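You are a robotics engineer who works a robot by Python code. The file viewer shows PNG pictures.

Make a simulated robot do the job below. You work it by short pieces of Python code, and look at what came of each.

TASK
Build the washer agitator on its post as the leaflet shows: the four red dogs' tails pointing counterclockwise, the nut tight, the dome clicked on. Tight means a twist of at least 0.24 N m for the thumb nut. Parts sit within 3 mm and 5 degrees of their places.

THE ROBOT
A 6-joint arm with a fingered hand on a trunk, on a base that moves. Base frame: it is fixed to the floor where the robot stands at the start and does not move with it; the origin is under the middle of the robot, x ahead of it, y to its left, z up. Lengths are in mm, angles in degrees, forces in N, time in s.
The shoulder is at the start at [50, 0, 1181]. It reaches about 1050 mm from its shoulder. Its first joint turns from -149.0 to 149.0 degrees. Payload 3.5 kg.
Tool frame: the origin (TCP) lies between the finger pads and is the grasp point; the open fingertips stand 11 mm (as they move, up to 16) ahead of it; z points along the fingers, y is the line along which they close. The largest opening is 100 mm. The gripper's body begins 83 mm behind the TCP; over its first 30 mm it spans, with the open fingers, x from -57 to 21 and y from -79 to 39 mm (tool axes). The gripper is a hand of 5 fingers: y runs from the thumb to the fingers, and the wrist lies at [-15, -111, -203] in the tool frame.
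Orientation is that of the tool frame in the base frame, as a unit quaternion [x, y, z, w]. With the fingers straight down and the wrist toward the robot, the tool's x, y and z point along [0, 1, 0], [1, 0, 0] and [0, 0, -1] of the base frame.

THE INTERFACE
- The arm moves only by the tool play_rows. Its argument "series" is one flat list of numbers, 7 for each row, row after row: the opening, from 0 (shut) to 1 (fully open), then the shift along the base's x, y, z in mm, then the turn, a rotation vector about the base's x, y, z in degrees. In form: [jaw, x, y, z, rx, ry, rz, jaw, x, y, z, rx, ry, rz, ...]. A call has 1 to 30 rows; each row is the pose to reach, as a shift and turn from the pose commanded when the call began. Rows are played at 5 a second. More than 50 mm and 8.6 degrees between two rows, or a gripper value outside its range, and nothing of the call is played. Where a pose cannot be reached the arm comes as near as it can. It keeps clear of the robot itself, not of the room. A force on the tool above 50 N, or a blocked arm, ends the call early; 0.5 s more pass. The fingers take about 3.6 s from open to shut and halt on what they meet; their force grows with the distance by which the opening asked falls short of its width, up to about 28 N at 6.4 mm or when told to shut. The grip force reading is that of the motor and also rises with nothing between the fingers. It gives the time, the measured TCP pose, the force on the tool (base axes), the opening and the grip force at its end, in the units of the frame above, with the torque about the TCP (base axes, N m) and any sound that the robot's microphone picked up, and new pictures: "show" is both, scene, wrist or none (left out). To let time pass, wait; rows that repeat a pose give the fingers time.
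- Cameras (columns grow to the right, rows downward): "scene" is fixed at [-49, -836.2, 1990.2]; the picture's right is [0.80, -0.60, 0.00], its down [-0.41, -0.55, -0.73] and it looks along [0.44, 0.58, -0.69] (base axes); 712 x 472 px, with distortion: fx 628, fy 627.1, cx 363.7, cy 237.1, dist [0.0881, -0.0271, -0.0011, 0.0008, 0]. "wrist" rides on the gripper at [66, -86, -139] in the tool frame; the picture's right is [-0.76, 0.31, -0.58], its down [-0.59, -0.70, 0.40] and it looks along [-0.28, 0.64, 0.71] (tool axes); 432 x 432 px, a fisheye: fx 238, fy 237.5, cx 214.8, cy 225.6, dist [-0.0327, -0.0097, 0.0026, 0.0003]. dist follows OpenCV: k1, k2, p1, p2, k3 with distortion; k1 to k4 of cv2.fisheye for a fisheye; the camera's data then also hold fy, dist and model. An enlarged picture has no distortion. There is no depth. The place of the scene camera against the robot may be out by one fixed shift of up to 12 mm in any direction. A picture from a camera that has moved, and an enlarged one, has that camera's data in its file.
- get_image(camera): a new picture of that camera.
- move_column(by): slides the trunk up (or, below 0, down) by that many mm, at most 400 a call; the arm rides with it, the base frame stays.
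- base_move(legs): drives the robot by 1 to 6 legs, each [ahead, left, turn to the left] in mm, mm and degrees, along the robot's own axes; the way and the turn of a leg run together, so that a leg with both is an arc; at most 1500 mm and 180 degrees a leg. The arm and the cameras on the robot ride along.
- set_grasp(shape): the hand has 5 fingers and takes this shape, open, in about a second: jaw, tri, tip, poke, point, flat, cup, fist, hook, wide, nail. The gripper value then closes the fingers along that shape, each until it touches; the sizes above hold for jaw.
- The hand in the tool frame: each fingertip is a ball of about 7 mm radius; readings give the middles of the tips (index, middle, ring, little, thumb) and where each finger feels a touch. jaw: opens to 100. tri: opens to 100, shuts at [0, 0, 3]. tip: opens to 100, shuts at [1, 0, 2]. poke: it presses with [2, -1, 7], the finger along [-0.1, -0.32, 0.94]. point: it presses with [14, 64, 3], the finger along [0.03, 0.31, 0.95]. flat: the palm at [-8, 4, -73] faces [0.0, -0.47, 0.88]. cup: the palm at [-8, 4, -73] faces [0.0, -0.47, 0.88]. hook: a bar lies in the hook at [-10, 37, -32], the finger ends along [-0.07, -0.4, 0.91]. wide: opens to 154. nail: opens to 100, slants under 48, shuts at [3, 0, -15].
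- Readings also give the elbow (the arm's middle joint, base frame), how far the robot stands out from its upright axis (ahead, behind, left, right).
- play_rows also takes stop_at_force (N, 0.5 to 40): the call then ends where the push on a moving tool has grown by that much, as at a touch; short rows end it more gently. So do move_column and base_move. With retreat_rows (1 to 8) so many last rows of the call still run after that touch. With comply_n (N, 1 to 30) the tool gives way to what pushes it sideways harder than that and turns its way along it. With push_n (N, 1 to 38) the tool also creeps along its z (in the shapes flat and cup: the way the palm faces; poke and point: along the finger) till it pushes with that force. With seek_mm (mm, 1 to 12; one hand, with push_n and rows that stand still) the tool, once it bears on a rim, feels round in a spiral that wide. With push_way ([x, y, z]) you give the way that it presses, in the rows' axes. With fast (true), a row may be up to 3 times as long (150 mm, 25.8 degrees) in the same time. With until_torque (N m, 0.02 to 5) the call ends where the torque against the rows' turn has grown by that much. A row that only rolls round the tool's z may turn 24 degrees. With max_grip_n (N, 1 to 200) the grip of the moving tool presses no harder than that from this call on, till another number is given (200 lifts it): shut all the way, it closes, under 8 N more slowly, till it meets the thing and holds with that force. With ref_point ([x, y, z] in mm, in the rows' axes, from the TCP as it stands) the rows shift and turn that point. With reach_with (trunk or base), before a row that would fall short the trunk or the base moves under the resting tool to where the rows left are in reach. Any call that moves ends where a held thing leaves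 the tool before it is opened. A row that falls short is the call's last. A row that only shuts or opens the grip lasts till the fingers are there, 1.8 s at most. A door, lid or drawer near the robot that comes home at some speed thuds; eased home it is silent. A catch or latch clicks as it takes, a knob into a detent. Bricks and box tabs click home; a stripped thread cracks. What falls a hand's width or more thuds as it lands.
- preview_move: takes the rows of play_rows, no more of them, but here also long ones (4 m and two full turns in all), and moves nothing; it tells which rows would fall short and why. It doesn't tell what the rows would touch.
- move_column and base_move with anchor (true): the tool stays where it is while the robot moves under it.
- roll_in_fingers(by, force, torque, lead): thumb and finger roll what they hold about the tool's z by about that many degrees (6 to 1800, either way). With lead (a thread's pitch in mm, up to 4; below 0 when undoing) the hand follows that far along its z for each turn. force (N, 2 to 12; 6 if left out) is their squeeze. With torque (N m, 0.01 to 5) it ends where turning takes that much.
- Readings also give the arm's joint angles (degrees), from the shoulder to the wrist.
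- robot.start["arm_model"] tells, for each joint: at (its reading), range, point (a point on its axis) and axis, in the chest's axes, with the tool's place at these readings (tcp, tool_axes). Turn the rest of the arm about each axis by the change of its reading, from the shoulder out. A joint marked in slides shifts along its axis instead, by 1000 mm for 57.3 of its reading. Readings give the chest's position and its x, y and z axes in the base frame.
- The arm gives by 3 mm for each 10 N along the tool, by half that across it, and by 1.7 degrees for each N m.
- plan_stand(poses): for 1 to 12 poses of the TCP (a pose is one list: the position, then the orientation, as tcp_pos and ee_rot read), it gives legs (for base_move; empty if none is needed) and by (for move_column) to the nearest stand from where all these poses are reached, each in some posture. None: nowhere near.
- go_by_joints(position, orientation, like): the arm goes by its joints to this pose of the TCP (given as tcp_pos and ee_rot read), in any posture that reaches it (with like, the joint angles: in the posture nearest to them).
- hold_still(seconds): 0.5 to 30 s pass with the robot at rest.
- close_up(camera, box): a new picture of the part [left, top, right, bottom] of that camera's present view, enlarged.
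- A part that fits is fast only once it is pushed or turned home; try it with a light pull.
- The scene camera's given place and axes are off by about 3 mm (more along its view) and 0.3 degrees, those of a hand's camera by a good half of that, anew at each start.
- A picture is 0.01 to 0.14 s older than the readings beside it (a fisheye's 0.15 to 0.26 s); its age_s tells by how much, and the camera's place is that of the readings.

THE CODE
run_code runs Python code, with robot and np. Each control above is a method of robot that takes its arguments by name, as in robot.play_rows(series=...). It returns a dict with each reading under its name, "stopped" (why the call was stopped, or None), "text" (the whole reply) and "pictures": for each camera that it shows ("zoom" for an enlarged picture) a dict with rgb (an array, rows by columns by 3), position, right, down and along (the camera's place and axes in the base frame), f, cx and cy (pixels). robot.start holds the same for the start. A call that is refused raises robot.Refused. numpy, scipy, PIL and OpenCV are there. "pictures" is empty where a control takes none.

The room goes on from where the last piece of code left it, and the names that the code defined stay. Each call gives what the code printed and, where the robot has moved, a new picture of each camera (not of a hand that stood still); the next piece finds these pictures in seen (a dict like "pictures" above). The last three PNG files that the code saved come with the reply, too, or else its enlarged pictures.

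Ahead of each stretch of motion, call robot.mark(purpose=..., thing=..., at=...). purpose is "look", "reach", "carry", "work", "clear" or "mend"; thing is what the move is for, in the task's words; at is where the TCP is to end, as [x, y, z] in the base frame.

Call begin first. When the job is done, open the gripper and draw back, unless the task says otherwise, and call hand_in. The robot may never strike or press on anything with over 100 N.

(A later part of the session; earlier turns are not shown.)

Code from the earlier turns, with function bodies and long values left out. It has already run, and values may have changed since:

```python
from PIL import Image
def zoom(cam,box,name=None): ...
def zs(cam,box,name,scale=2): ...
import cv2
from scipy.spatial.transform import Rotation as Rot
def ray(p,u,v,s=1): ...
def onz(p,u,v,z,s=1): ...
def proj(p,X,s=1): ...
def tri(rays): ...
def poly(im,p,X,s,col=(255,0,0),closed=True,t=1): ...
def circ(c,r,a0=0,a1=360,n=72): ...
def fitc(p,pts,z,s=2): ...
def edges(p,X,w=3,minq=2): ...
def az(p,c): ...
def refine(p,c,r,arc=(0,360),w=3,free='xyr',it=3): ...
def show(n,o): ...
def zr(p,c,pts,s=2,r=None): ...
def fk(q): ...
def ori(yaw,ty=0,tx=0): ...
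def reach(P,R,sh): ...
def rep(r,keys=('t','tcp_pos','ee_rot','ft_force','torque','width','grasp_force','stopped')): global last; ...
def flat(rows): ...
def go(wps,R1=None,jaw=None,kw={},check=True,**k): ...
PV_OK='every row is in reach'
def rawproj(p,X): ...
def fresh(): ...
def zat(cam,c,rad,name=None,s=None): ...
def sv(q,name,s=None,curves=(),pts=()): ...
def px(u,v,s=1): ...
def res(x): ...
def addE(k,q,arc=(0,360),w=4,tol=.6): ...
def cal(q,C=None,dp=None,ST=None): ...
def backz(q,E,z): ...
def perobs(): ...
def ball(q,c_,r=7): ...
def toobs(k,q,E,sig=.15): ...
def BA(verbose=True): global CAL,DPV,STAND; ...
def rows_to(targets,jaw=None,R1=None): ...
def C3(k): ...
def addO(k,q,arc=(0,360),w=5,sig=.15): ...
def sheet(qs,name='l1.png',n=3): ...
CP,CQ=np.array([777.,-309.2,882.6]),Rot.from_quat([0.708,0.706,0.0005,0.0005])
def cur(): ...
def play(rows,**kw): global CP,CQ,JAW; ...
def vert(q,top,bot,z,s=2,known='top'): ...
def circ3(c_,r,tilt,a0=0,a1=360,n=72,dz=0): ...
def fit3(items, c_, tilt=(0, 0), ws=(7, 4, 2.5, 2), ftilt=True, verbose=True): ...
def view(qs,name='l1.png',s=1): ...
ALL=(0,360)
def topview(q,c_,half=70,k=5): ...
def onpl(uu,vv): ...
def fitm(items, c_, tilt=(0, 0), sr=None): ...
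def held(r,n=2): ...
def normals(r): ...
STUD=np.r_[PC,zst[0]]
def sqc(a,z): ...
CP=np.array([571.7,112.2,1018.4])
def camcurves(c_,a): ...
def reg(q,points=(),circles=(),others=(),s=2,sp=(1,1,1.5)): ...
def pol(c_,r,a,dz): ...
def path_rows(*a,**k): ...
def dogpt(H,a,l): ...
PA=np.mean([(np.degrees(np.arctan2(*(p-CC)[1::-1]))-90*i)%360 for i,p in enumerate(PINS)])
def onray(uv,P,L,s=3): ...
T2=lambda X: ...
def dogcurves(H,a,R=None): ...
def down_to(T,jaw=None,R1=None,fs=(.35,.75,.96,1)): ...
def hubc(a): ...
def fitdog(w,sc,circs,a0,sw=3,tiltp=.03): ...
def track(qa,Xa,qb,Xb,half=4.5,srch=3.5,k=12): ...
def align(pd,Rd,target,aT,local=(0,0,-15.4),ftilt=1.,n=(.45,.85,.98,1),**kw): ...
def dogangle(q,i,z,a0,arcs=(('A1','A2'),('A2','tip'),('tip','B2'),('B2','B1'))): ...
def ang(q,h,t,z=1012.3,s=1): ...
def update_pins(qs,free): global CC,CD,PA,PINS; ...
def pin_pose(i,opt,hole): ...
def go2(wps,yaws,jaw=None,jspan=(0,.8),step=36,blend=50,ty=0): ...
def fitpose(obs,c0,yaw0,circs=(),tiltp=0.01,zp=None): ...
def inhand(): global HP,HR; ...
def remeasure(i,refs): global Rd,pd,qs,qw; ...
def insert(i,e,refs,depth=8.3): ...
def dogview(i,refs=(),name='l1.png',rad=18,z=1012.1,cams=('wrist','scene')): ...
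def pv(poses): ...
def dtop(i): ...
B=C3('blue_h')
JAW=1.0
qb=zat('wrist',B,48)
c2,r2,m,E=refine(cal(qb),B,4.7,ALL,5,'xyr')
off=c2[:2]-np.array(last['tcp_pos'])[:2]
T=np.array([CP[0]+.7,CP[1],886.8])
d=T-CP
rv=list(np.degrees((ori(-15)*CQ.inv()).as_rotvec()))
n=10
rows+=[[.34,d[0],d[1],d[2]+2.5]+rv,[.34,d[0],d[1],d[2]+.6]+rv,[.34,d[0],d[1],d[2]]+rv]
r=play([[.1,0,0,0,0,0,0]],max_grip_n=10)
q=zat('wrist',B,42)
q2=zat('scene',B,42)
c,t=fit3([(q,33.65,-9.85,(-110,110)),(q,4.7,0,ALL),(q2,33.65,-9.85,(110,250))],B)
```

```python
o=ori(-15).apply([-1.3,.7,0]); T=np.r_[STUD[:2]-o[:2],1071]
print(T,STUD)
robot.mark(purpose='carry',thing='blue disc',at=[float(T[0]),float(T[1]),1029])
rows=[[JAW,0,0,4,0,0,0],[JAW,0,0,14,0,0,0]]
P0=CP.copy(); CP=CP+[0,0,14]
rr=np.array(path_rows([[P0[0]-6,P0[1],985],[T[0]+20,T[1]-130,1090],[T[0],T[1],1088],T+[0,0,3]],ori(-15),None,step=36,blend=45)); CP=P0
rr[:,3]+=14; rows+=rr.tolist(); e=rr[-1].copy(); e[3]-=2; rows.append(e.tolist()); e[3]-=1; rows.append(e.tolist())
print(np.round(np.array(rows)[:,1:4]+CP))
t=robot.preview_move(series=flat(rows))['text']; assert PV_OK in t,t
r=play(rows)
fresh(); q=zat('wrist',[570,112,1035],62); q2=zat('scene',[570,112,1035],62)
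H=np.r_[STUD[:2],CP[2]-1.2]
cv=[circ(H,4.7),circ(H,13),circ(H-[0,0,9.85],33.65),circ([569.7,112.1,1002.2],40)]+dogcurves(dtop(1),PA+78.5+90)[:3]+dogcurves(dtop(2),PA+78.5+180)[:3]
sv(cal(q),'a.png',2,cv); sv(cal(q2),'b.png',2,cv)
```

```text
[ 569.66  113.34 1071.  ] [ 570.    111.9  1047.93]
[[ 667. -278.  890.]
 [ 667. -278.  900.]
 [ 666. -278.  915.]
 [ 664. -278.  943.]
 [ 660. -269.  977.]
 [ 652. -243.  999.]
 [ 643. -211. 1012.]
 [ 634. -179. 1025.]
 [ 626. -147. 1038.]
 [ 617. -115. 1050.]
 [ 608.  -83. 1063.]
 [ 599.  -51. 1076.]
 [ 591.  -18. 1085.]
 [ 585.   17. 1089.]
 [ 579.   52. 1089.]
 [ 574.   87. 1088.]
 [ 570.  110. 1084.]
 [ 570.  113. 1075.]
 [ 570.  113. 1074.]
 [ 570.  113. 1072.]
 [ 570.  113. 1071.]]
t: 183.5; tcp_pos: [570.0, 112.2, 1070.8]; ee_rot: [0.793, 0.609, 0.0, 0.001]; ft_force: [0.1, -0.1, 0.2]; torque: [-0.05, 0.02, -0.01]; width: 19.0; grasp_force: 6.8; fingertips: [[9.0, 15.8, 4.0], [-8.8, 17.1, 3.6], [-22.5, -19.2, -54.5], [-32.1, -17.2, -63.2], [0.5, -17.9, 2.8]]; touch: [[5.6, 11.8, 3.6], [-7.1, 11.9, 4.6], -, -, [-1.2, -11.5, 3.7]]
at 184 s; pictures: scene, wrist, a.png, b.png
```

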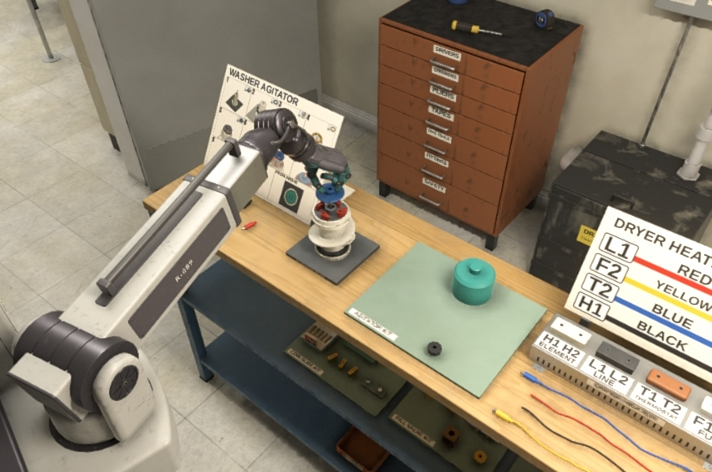

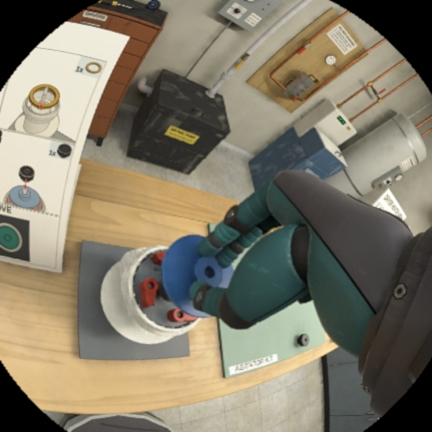

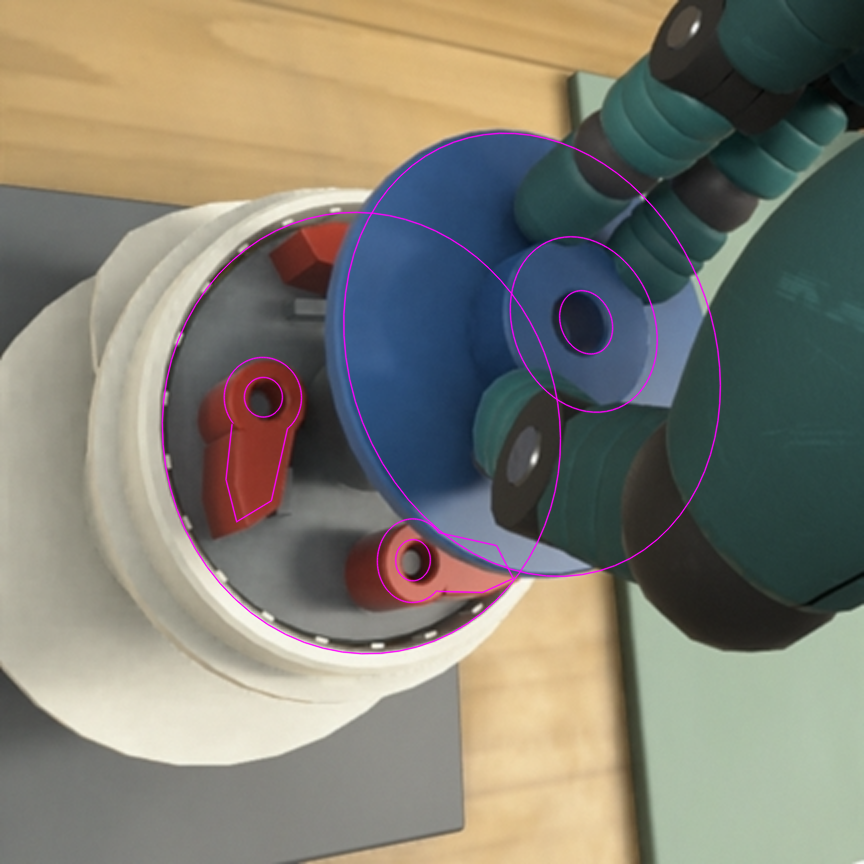

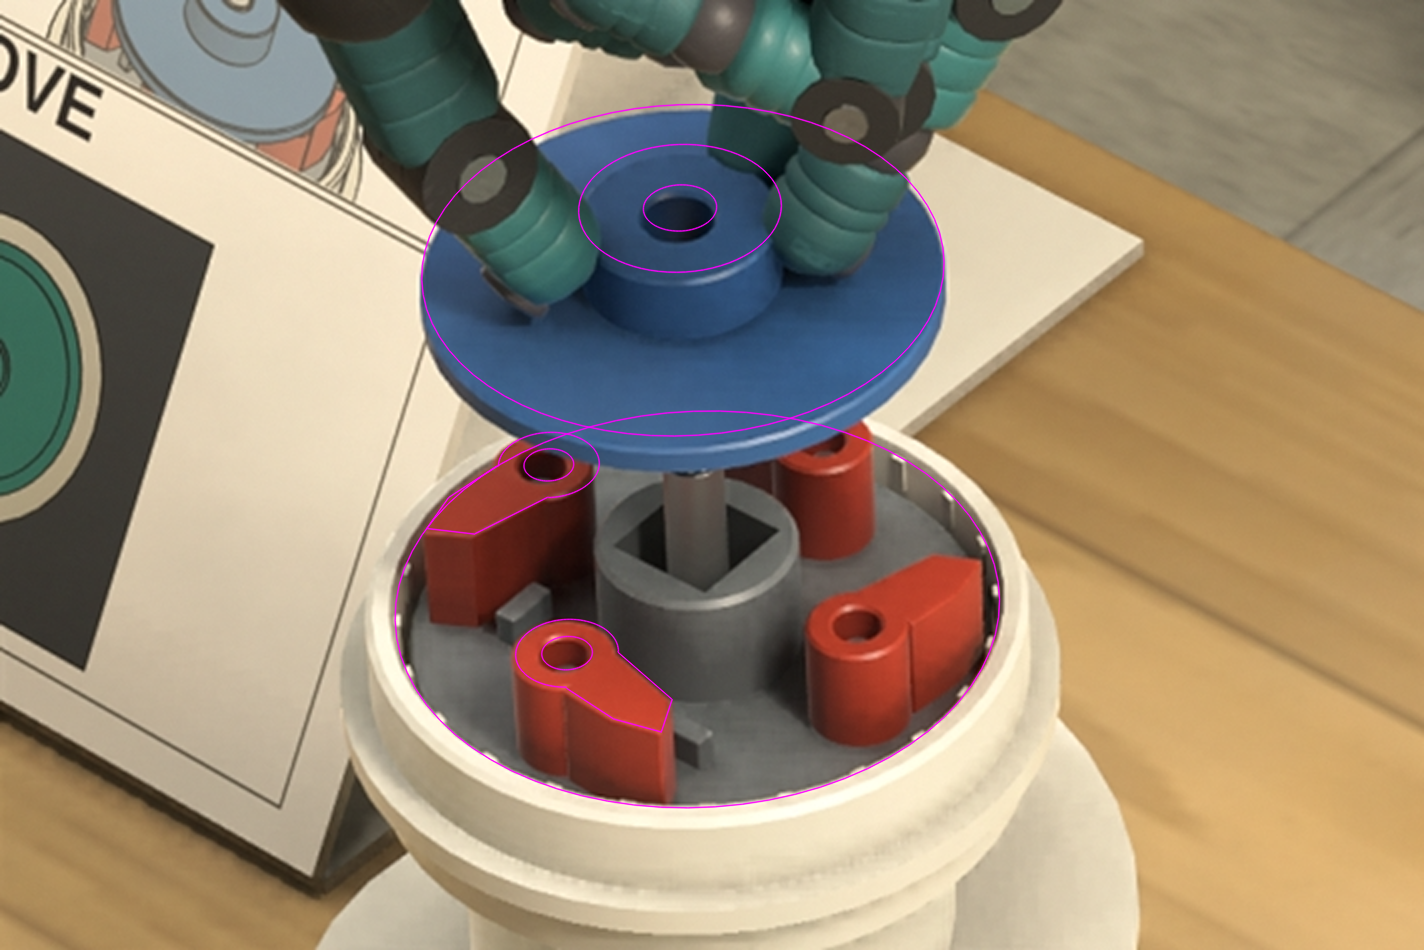

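```python
d1=onz(cal(q2),545,466,1012.1,2); d2=onz(cal(q2),565,654,1012.1,2); print(d1,d2,dtop(1),dtop(2))
reg(q,[(d1,(263,400)),(d2,(417,563))])
c,t=fit3([(q,4.7,0,ALL),(q2,4.7,0,ALL)],H-[0,0,1.5],ws=(3,2,2),ftilt=False)
c,t=fitm([(q2,33.8,-13.7,[(450,385),(500,428),(580,460),(680,471),(780,460),(860,427),(920,375)],.3),(q2,33.8,-10.2,[(560,136),(620,117),(690,110)],.3),(q2,4.7,0,[(641,219),(678,194),(715,216),(679,241)],.3),
(q,4.7,0,[(555,320),(577,291),(606,325),(584,355)],.3),(q,33.8,-13.7,[(326,320),(342,240),(350,430),(400,505)],.3),(q,33.8,-10.2,[(500,130),(560,140),(700,300),(560,577)],.3)],c)
q['cv']=[circ3(c,4.7,t),circ3(c,33.8,t,dz=-10.2),circ3(c,33.8,t,dz=-13.7)]; q2['cv']=q['cv']; q['ep']=[];q2['ep']=[]
view([q],'a.png',2); view([q2],'b.png',2)
```

```text
[ 563.53  137.86 1012.1 ] [ 544.19  104.99 1012.1 ] [ 564.08  137.87 1012.1 ] [ 544.51  105.1  1012.1 ]
reg shift [ 0.53 -0.33 -1.98] tcp [ 569.78  113.42 1069.27] rms 0.1 max 0.17
c [ 570.03  112.47 1067.4 ] tilt [-0.  0.] dr [ 0.09 -0.02] med 0.07
c [ 570.47  112.37 1067.61] tilt [ 0.87 -0.45] dr [ 0.3  -0.02  0.02 -0.05 -0.44  0.14] rms 0.25
at 184 s; pictures: a.png, b.png
```

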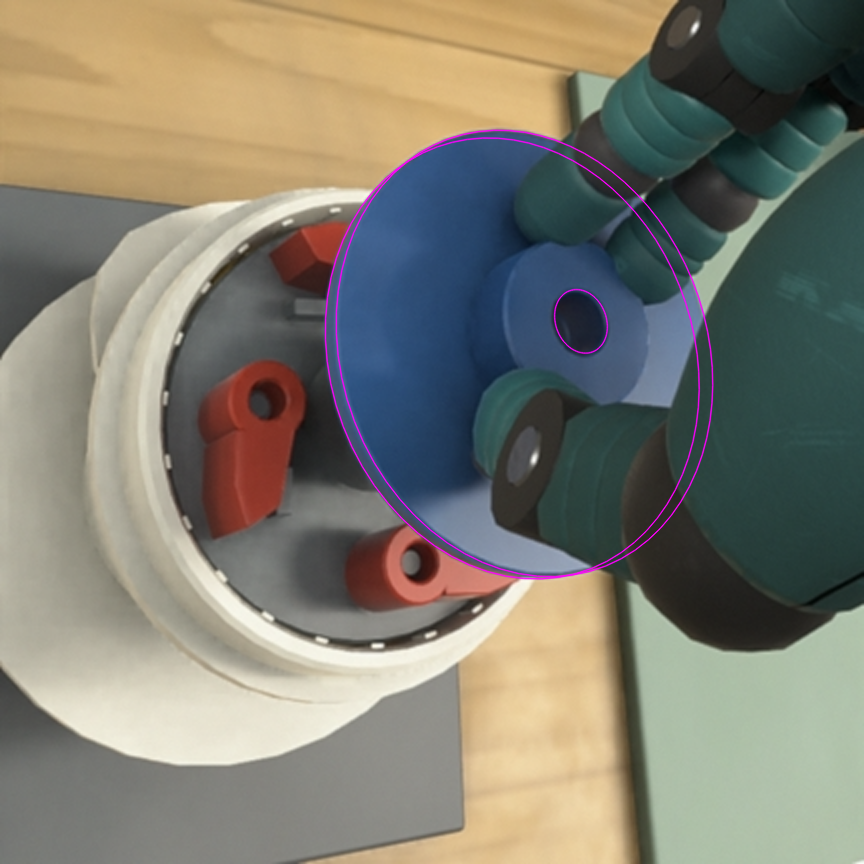

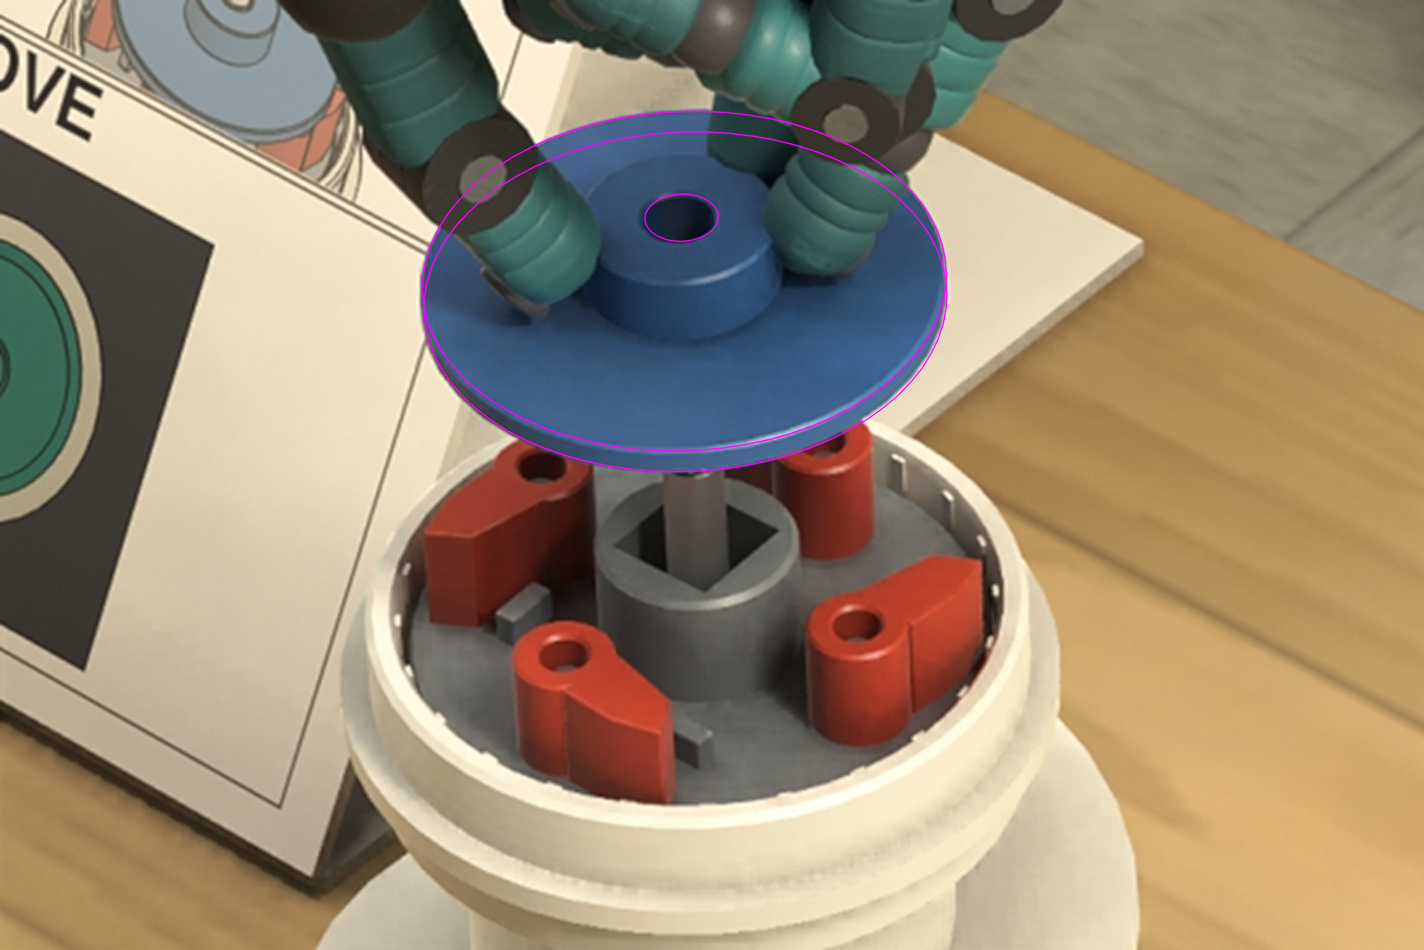

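```python
rows=[[JAW,-.3,-.6,-z,0,0,0] for z in (3,7,12,17,22,27,32,36,38.5,40,41)]
r=play(rows,stop_at_force=2.5)
fresh(); q=zat('wrist',[570,112,1025],52); q2=zat('scene',[570,112,1025],52)
H=np.r_[STUD[:2],1027.5]
cv=[circ(H,4.7),circ(H,13),circ(H-[0,0,13.7],33.8)]
sv(cal(q),'a.png',2,cv); sv(cal(q2),'b.png',2,cv)
```

```text
t: 186.0; tcp_pos: [569.7, 112.5, 1031.8]; ee_rot: [0.793, 0.609, 0.0, 0.001]; ft_force: [-0.1, -0.4, -0.4]; torque: [-0.03, 0.01, 0.0]; width: 18.9; grasp_force: 6.8; fingertips: [[8.8, 16.9, 3.5], [-8.8, 17.1, 3.6], [-22.5, -19.2, -54.5], [-32.1, -17.2, -63.2], [1.5, -17.9, 3.3]]; touch: [[5.4, 12.2, 4.1], [-6.4, 12.2, 4.4], -, -, [-0.6, -12.0, 3.3]]
at 186 s; pictures: scene, wrist, a.png, b.png
```

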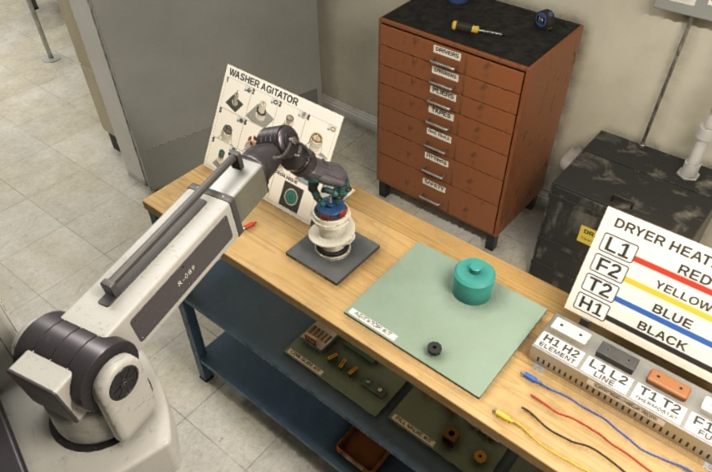

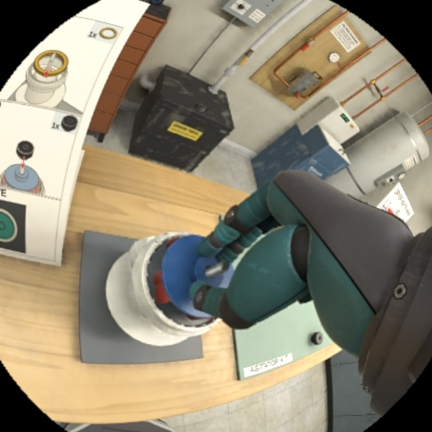

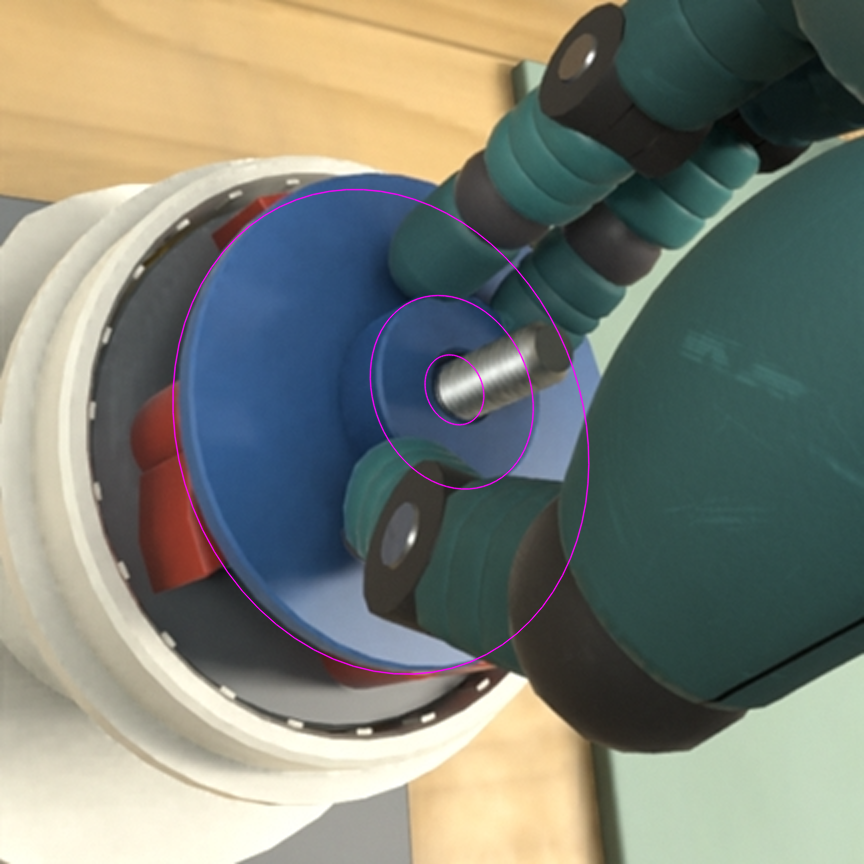

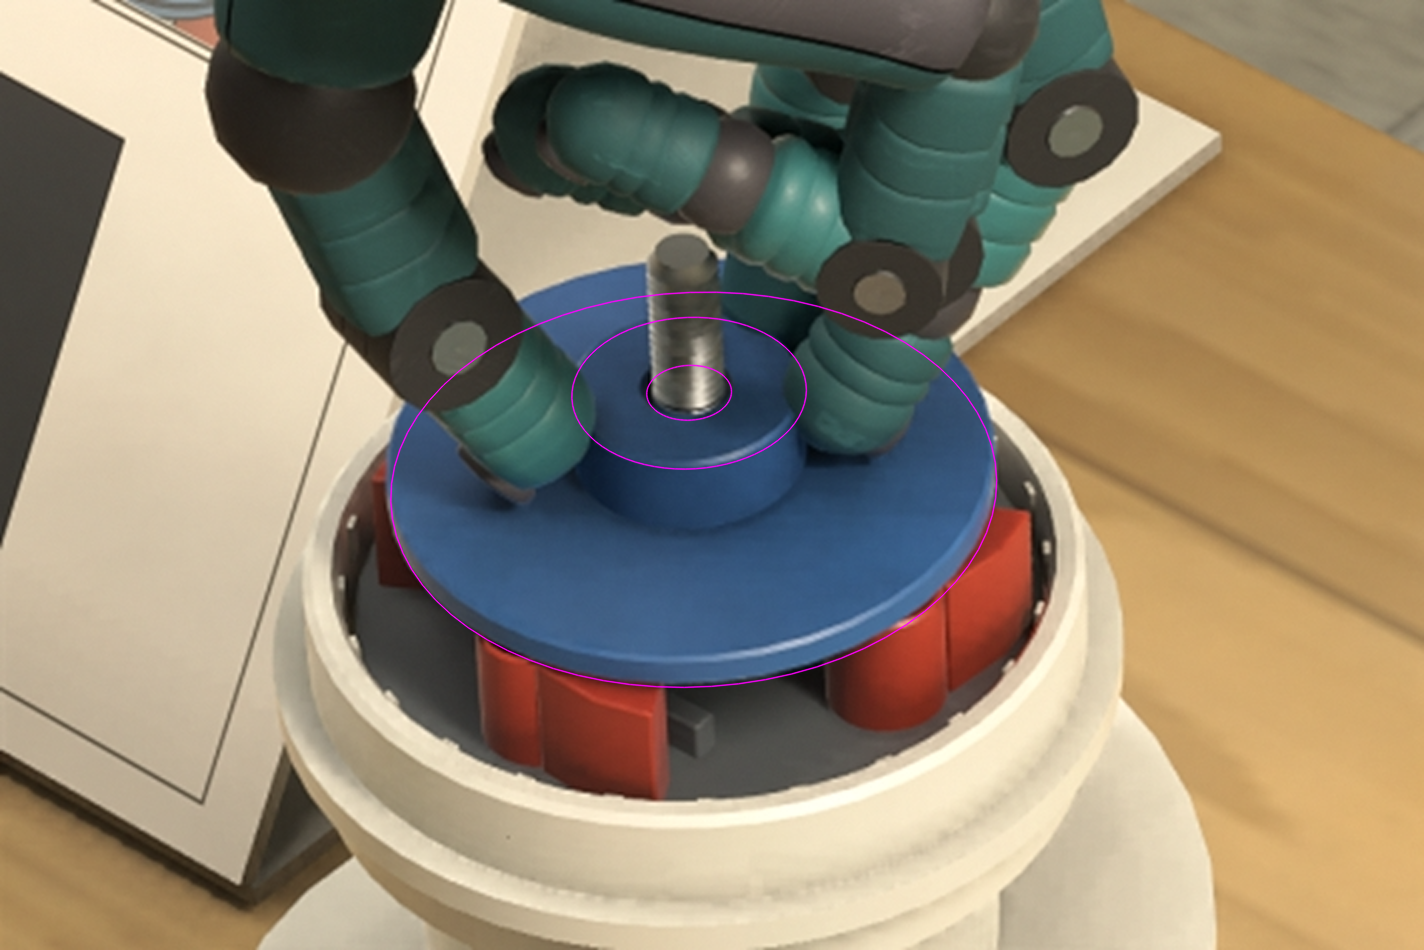

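```python
r=play([[JAW,0,0,-1,0,0,0],[JAW,0,0,-1.8,0,0,0],[JAW,0,0,-2.4,0,0,0]],stop_at_force=2.5)
fresh(); q2=zat('scene',[570,112,1025],52); sv(cal(q2),'b.png',2,cv)
q=robot.close_up(camera='wrist',box=[0,190,80,270])['pictures']['zoom']; sv(q,'a.png',2)
```

```text
t: 187.1; tcp_pos: [569.0, 112.5, 1030.6]; ee_rot: [0.793, 0.609, 0.0, 0.001]; ft_force: [0.3, 0.1, 1.0]; torque: [0.02, 0.0, 0.01]; width: 18.9; grasp_force: 7.9; fingertips: [[8.8, 16.9, 3.5], [-8.6, 16.1, 3.2], [-22.5, -19.2, -54.5], [-32.1, -17.2, -63.2], [1.5, -17.9, 3.3]]; touch: [[5.0, 12.3, 4.3], [-7.4, 12.5, 4.0], -, -, [-1.4, -12.5, 2.3]]; stopped in row 3: the force on the tool changed by as much as was asked; the commanded pose now lies on the row's line, as far along as the tool got
at 187 s; pictures: scene, wrist, b.png, a.png
```

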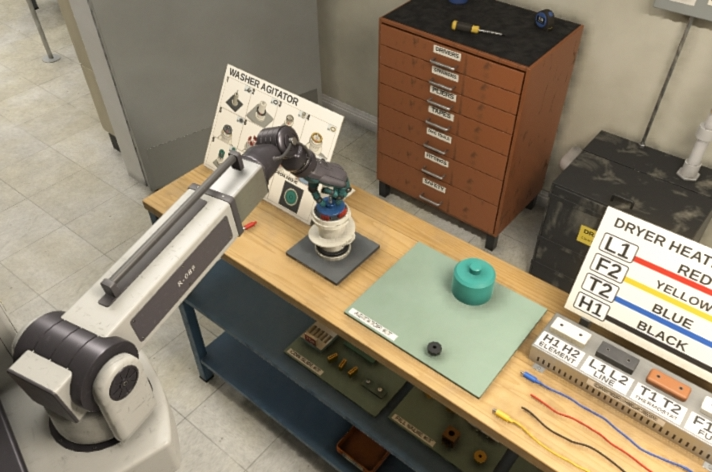

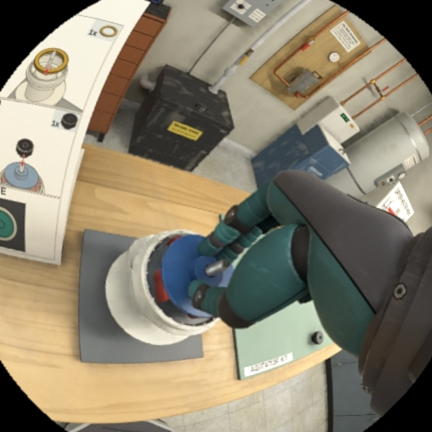

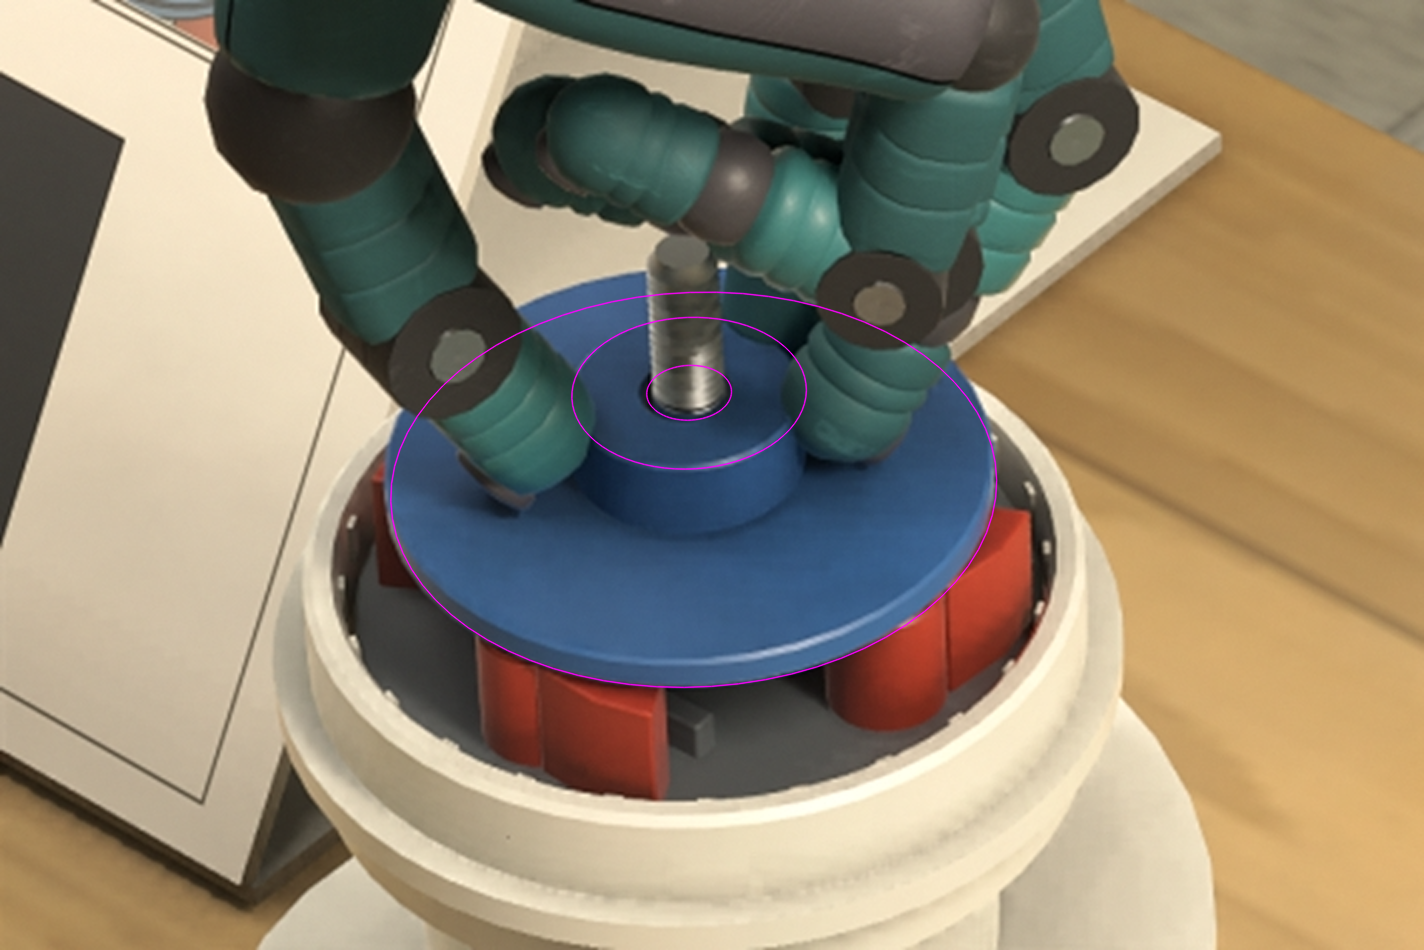

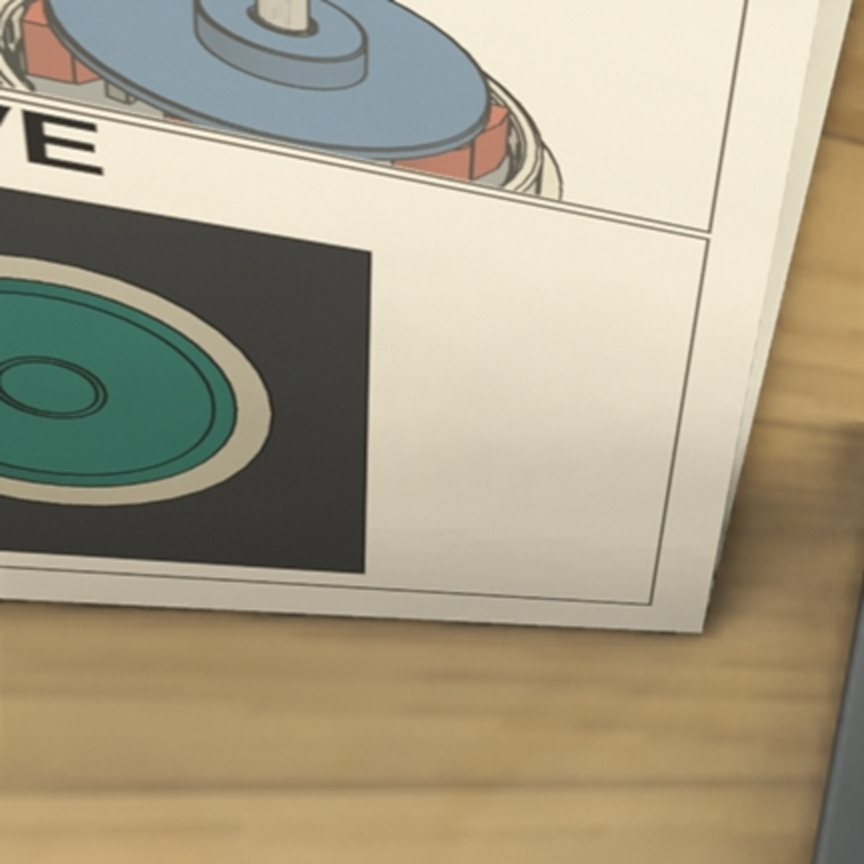

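```python
N=C3('nut')
qn=zat('scene',[560.5,-280.4,885],40)
im=topview(cal(qn),N,22,20).copy()
for a in range(0,360,30):
    p=N+[18*np.cos(np.radians(a)),18*np.sin(np.radians(a)),0]; u=(int((N[1]-p[1]+22)*20),int((N[0]-p[0]+22)*20))
    cv2.circle(im,u,3,(255,0,255),-1); cv2.putText(im,str(a),u,0,.6,(255,0,0),2)
cv2.circle(im,(440,440),320,(255,0,255),1)
Image.fromarray(im).save('a.png')
q=robot.close_up(camera='wrist',box=[0,115,90,205])['pictures']['zoom']; sv(q,'b.png',2)
```

```text
at 187 s; pictures: a.png, b.png
```

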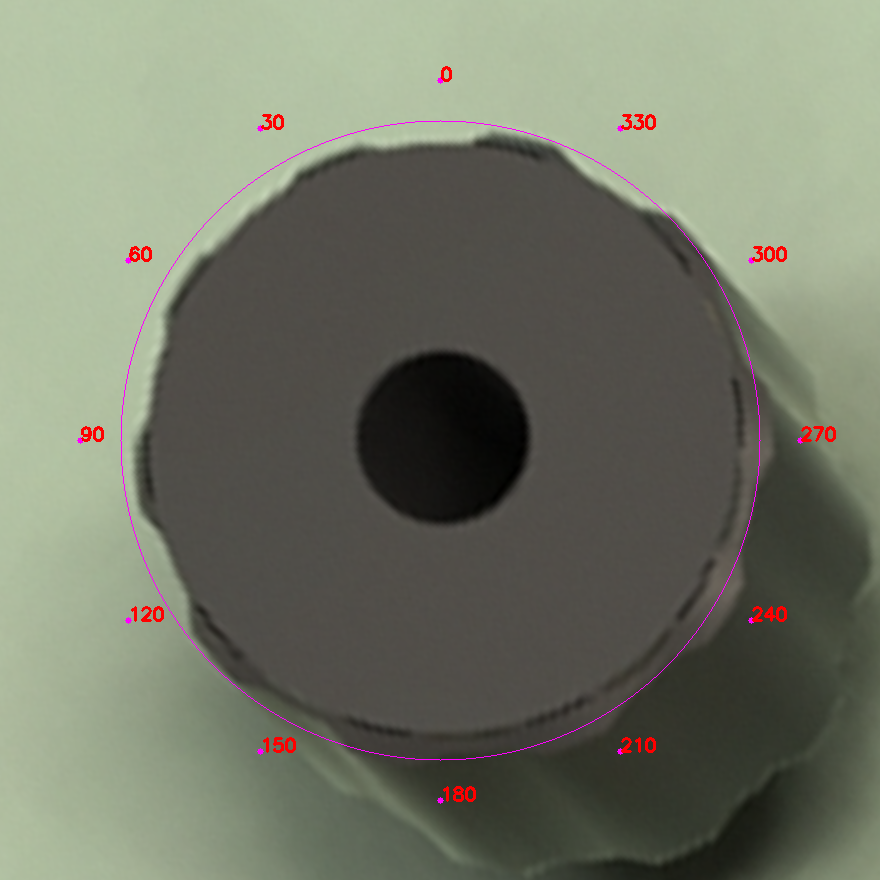

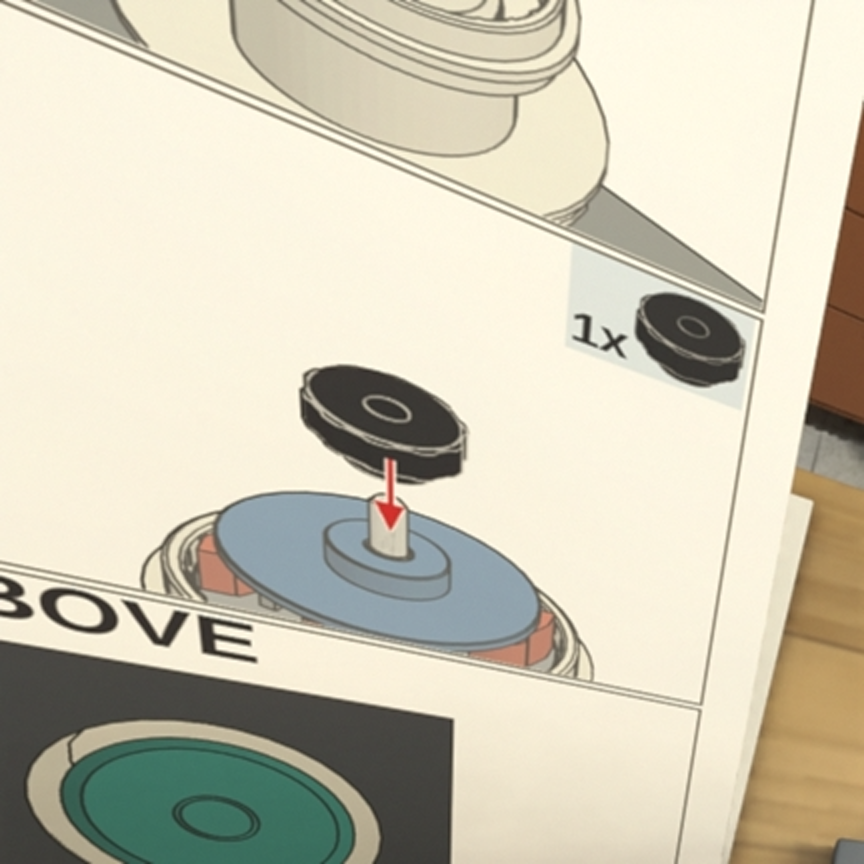

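```python
robot.mark(purpose='clear',thing='blue disc',at=[float(CP[0]),float(CP[1]),1080])
r=play([[.33,0,0,0,0,0,0]])
robot.mark(purpose='reach',thing='thumb nut',at=[float(N[0]),float(N[1]),888.5])
o=ori(-32).apply([.8,.5,0]); T=N-o
r=go2([[CP[0],CP[1],1098],[T[0],T[1]+40,1000],[T[0],T[1],950],[T[0],T[1],918]],[-15,-30,-32,-32],step=40,blend=28)
r=robot.set_grasp(shape='tip'); JAW=1.0; rep(r)
fresh()
qn2=zat('wrist',N-[0,0,8],34); sv(cal(qn2),'a.png',2,[circ(N,15),circ(N,4.25)])
qs0=zat('scene',[570,112,1025],52); sv(cal(qs0),'b.png',2)
```

```text
t: 188.6; tcp_pos: [569.0, 112.4, 1030.2]; ee_rot: [0.793, 0.609, 0.0, 0.001]; ft_force: [-0.1, -0.2, -0.2]; mean force: [0.19, 0.03, 0.52]; torque: [0.03, 0.01, -0.01]; width: 33.4; grasp_force: 0.0; fingertips: [[9.1, 24.3, 3.7], [-8.0, 23.4, 4.7], [-23.4, -16.7, -45.4], [-33.5, -16.5, -52.4], [0.2, -24.7, 2.8]]
t: 192.7; tcp_pos: [559.5, -280.0, 917.7]; ee_rot: [0.874, 0.486, 0.002, -0.003]; ft_force: [-0.1, 0.0, -0.2]; torque: [-0.01, -0.01, 0.0]; width: 33.5; grasp_force: 0.1; fingertips: [[9.1, 24.3, 3.7], [-8.0, 23.4, 4.7], [-23.1, -15.5, -40.7], [-33.5, -16.0, -48.4], [0.2, -24.7, 2.8]]
t: 193.6; tcp_pos: [559.5, -279.9, 917.8]; ee_rot: [0.874, 0.486, 0.002, -0.003]; ft_force: [-1.1, 0.1, -0.6]; torque: [0.01, 0.01, -0.02]; width: 100.3; grasp_force: 0.0; fingertips: [[1.0, 54.8, 0.8], [-9.0, -11.2, -29.8], [-23.1, -15.5, -40.7], [-33.5, -16.0, -48.4], [-0.1, -56.5, 3.0]]
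at 194 s; pictures: scene, wrist, a.png, b.png
```

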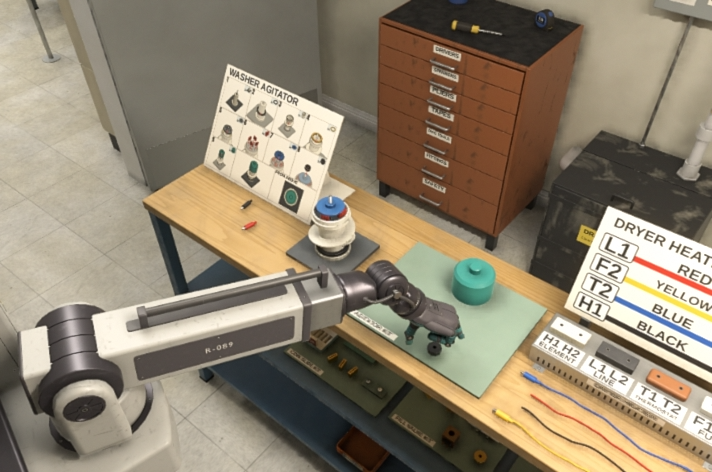

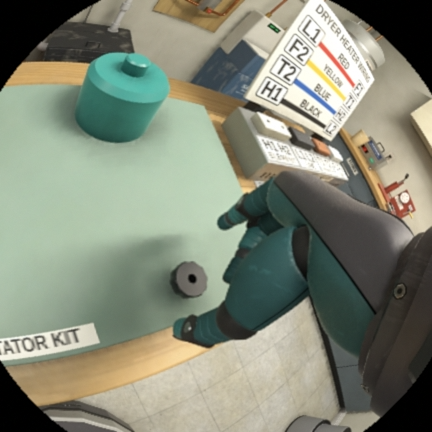

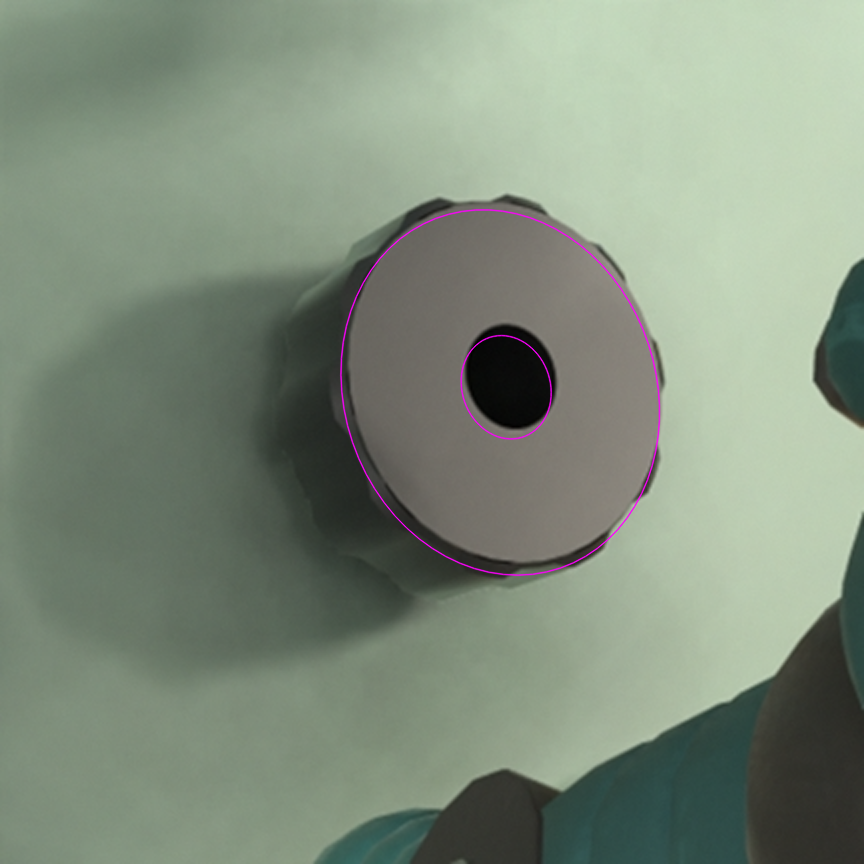

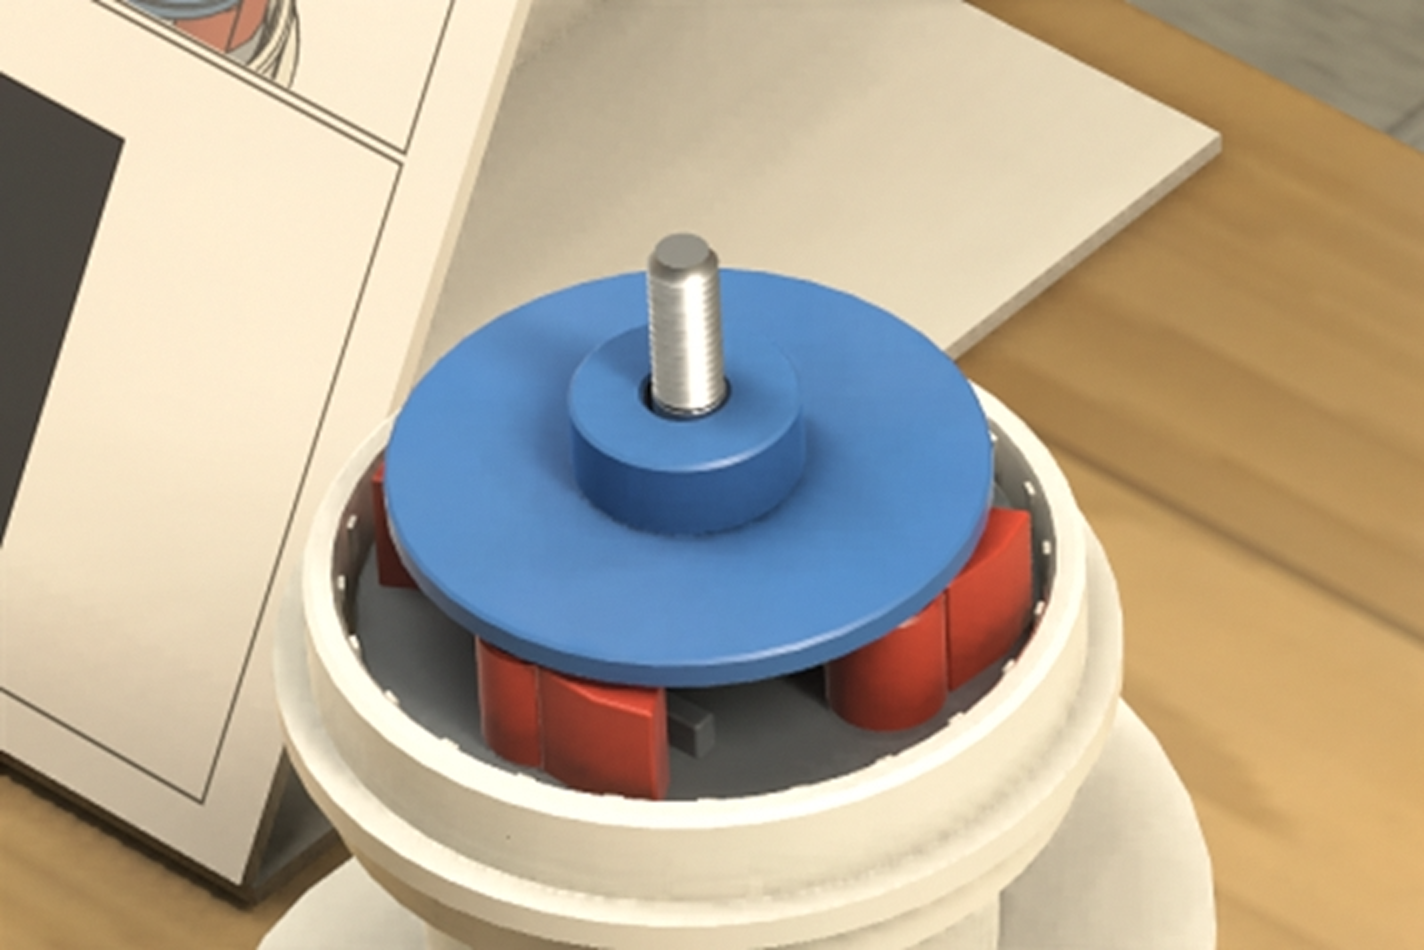

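```python
c2,r2,m,E=refine(cal(qn2),N,4.25,ALL,7,'xyr'); print(c2,r2,m)
tc=cal(qn2)['position']-Rot.from_quat(last['ee_rot']).apply([66,-86,-139]); print('cam tcp',tc,'CP',CP)
print('in tool',CQ.inv().apply(c2-tc))
print('lobe bottom z',zr(cal(qn2),c2,[(287,325),(278,390),(283,450),(315,525),(335,550),(410,597)],r=15.9))
print('lobe bottom z scene',zr(cal(qn),N,[(700,560),(740,558),(600,545),(820,522)],r=15.9))
```

```text
[ 561.33 -280.92  891.23] 4.307295125926113 0.017212134113561373
cam tcp [ 559.82 -279.49  919.27] CP [ 559.6  -280.6   917.92]
in tool [-0.46  2.06 28.04]
lobe bottom z [879.96  10.  ]
lobe bottom z scene [879.64  10.  ]
at 194 s; pictures: none, as the robot has not moved
```

```python
d=CQ.apply([-.7,1.0,0]); d[2]=888.8-CP[2]
rv=list(np.degrees((ori(-32)*CQ.inv()).as_rotvec()))
n=9
rows=[[1-(1-.39)*(k+1)/n,d[0]*(k+1)/n,d[1]*(k+1)/n,(d[2]+1.5)*(k+1)/n]+rv for k in range(n)]
rows+=[[.39,d[0],d[1],d[2]+.4]+rv,[.39,d[0],d[1],d[2]]+rv]
r=play(rows)
fresh(); q=zat('wrist',N-[0,0,6],34); q2=zat('scene',N-[0,0,6],34,'b.png',2)
c2,r2,m,E=refine(cal(q),N,4.25,ALL,7,'xyr'); print(c2,r2,m)
tc=cal(q)['position']-Rot.from_quat(last['ee_rot']).apply([66,-86,-139]); print('cam tcp',tc,'CP',CP)
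print('in tool',CQ.inv().apply(c2-tc)); sv(cal(q),'a.png',2,[circ(c2,r2)])
```

```text
t: 196.3; tcp_pos: [560.3, -281.3, 889.6]; ee_rot: [0.874, 0.486, 0.002, -0.003]; ft_force: [0.1, 0.0, 0.3]; torque: [0.01, 0.03, 0.0]; width: 40.4; grasp_force: 0.0; fingertips: [[0.3, 23.2, 3.5], [-9.3, -12.2, -32.4], [-22.9, -17.1, -41.1], [-33.5, -16.0, -48.4], [-0.5, -27.0, 2.4]]
[ 561.23 -280.57  891.23] 4.333235117628147 0.014090568710668272
cam tcp [ 559.02 -280.89  889.47] CP [ 560.13 -281.61  889.  ]
in tool [ 1.45  1.7  -1.76]
at 196 s; pictures: scene, wrist, b.png, a.png
```

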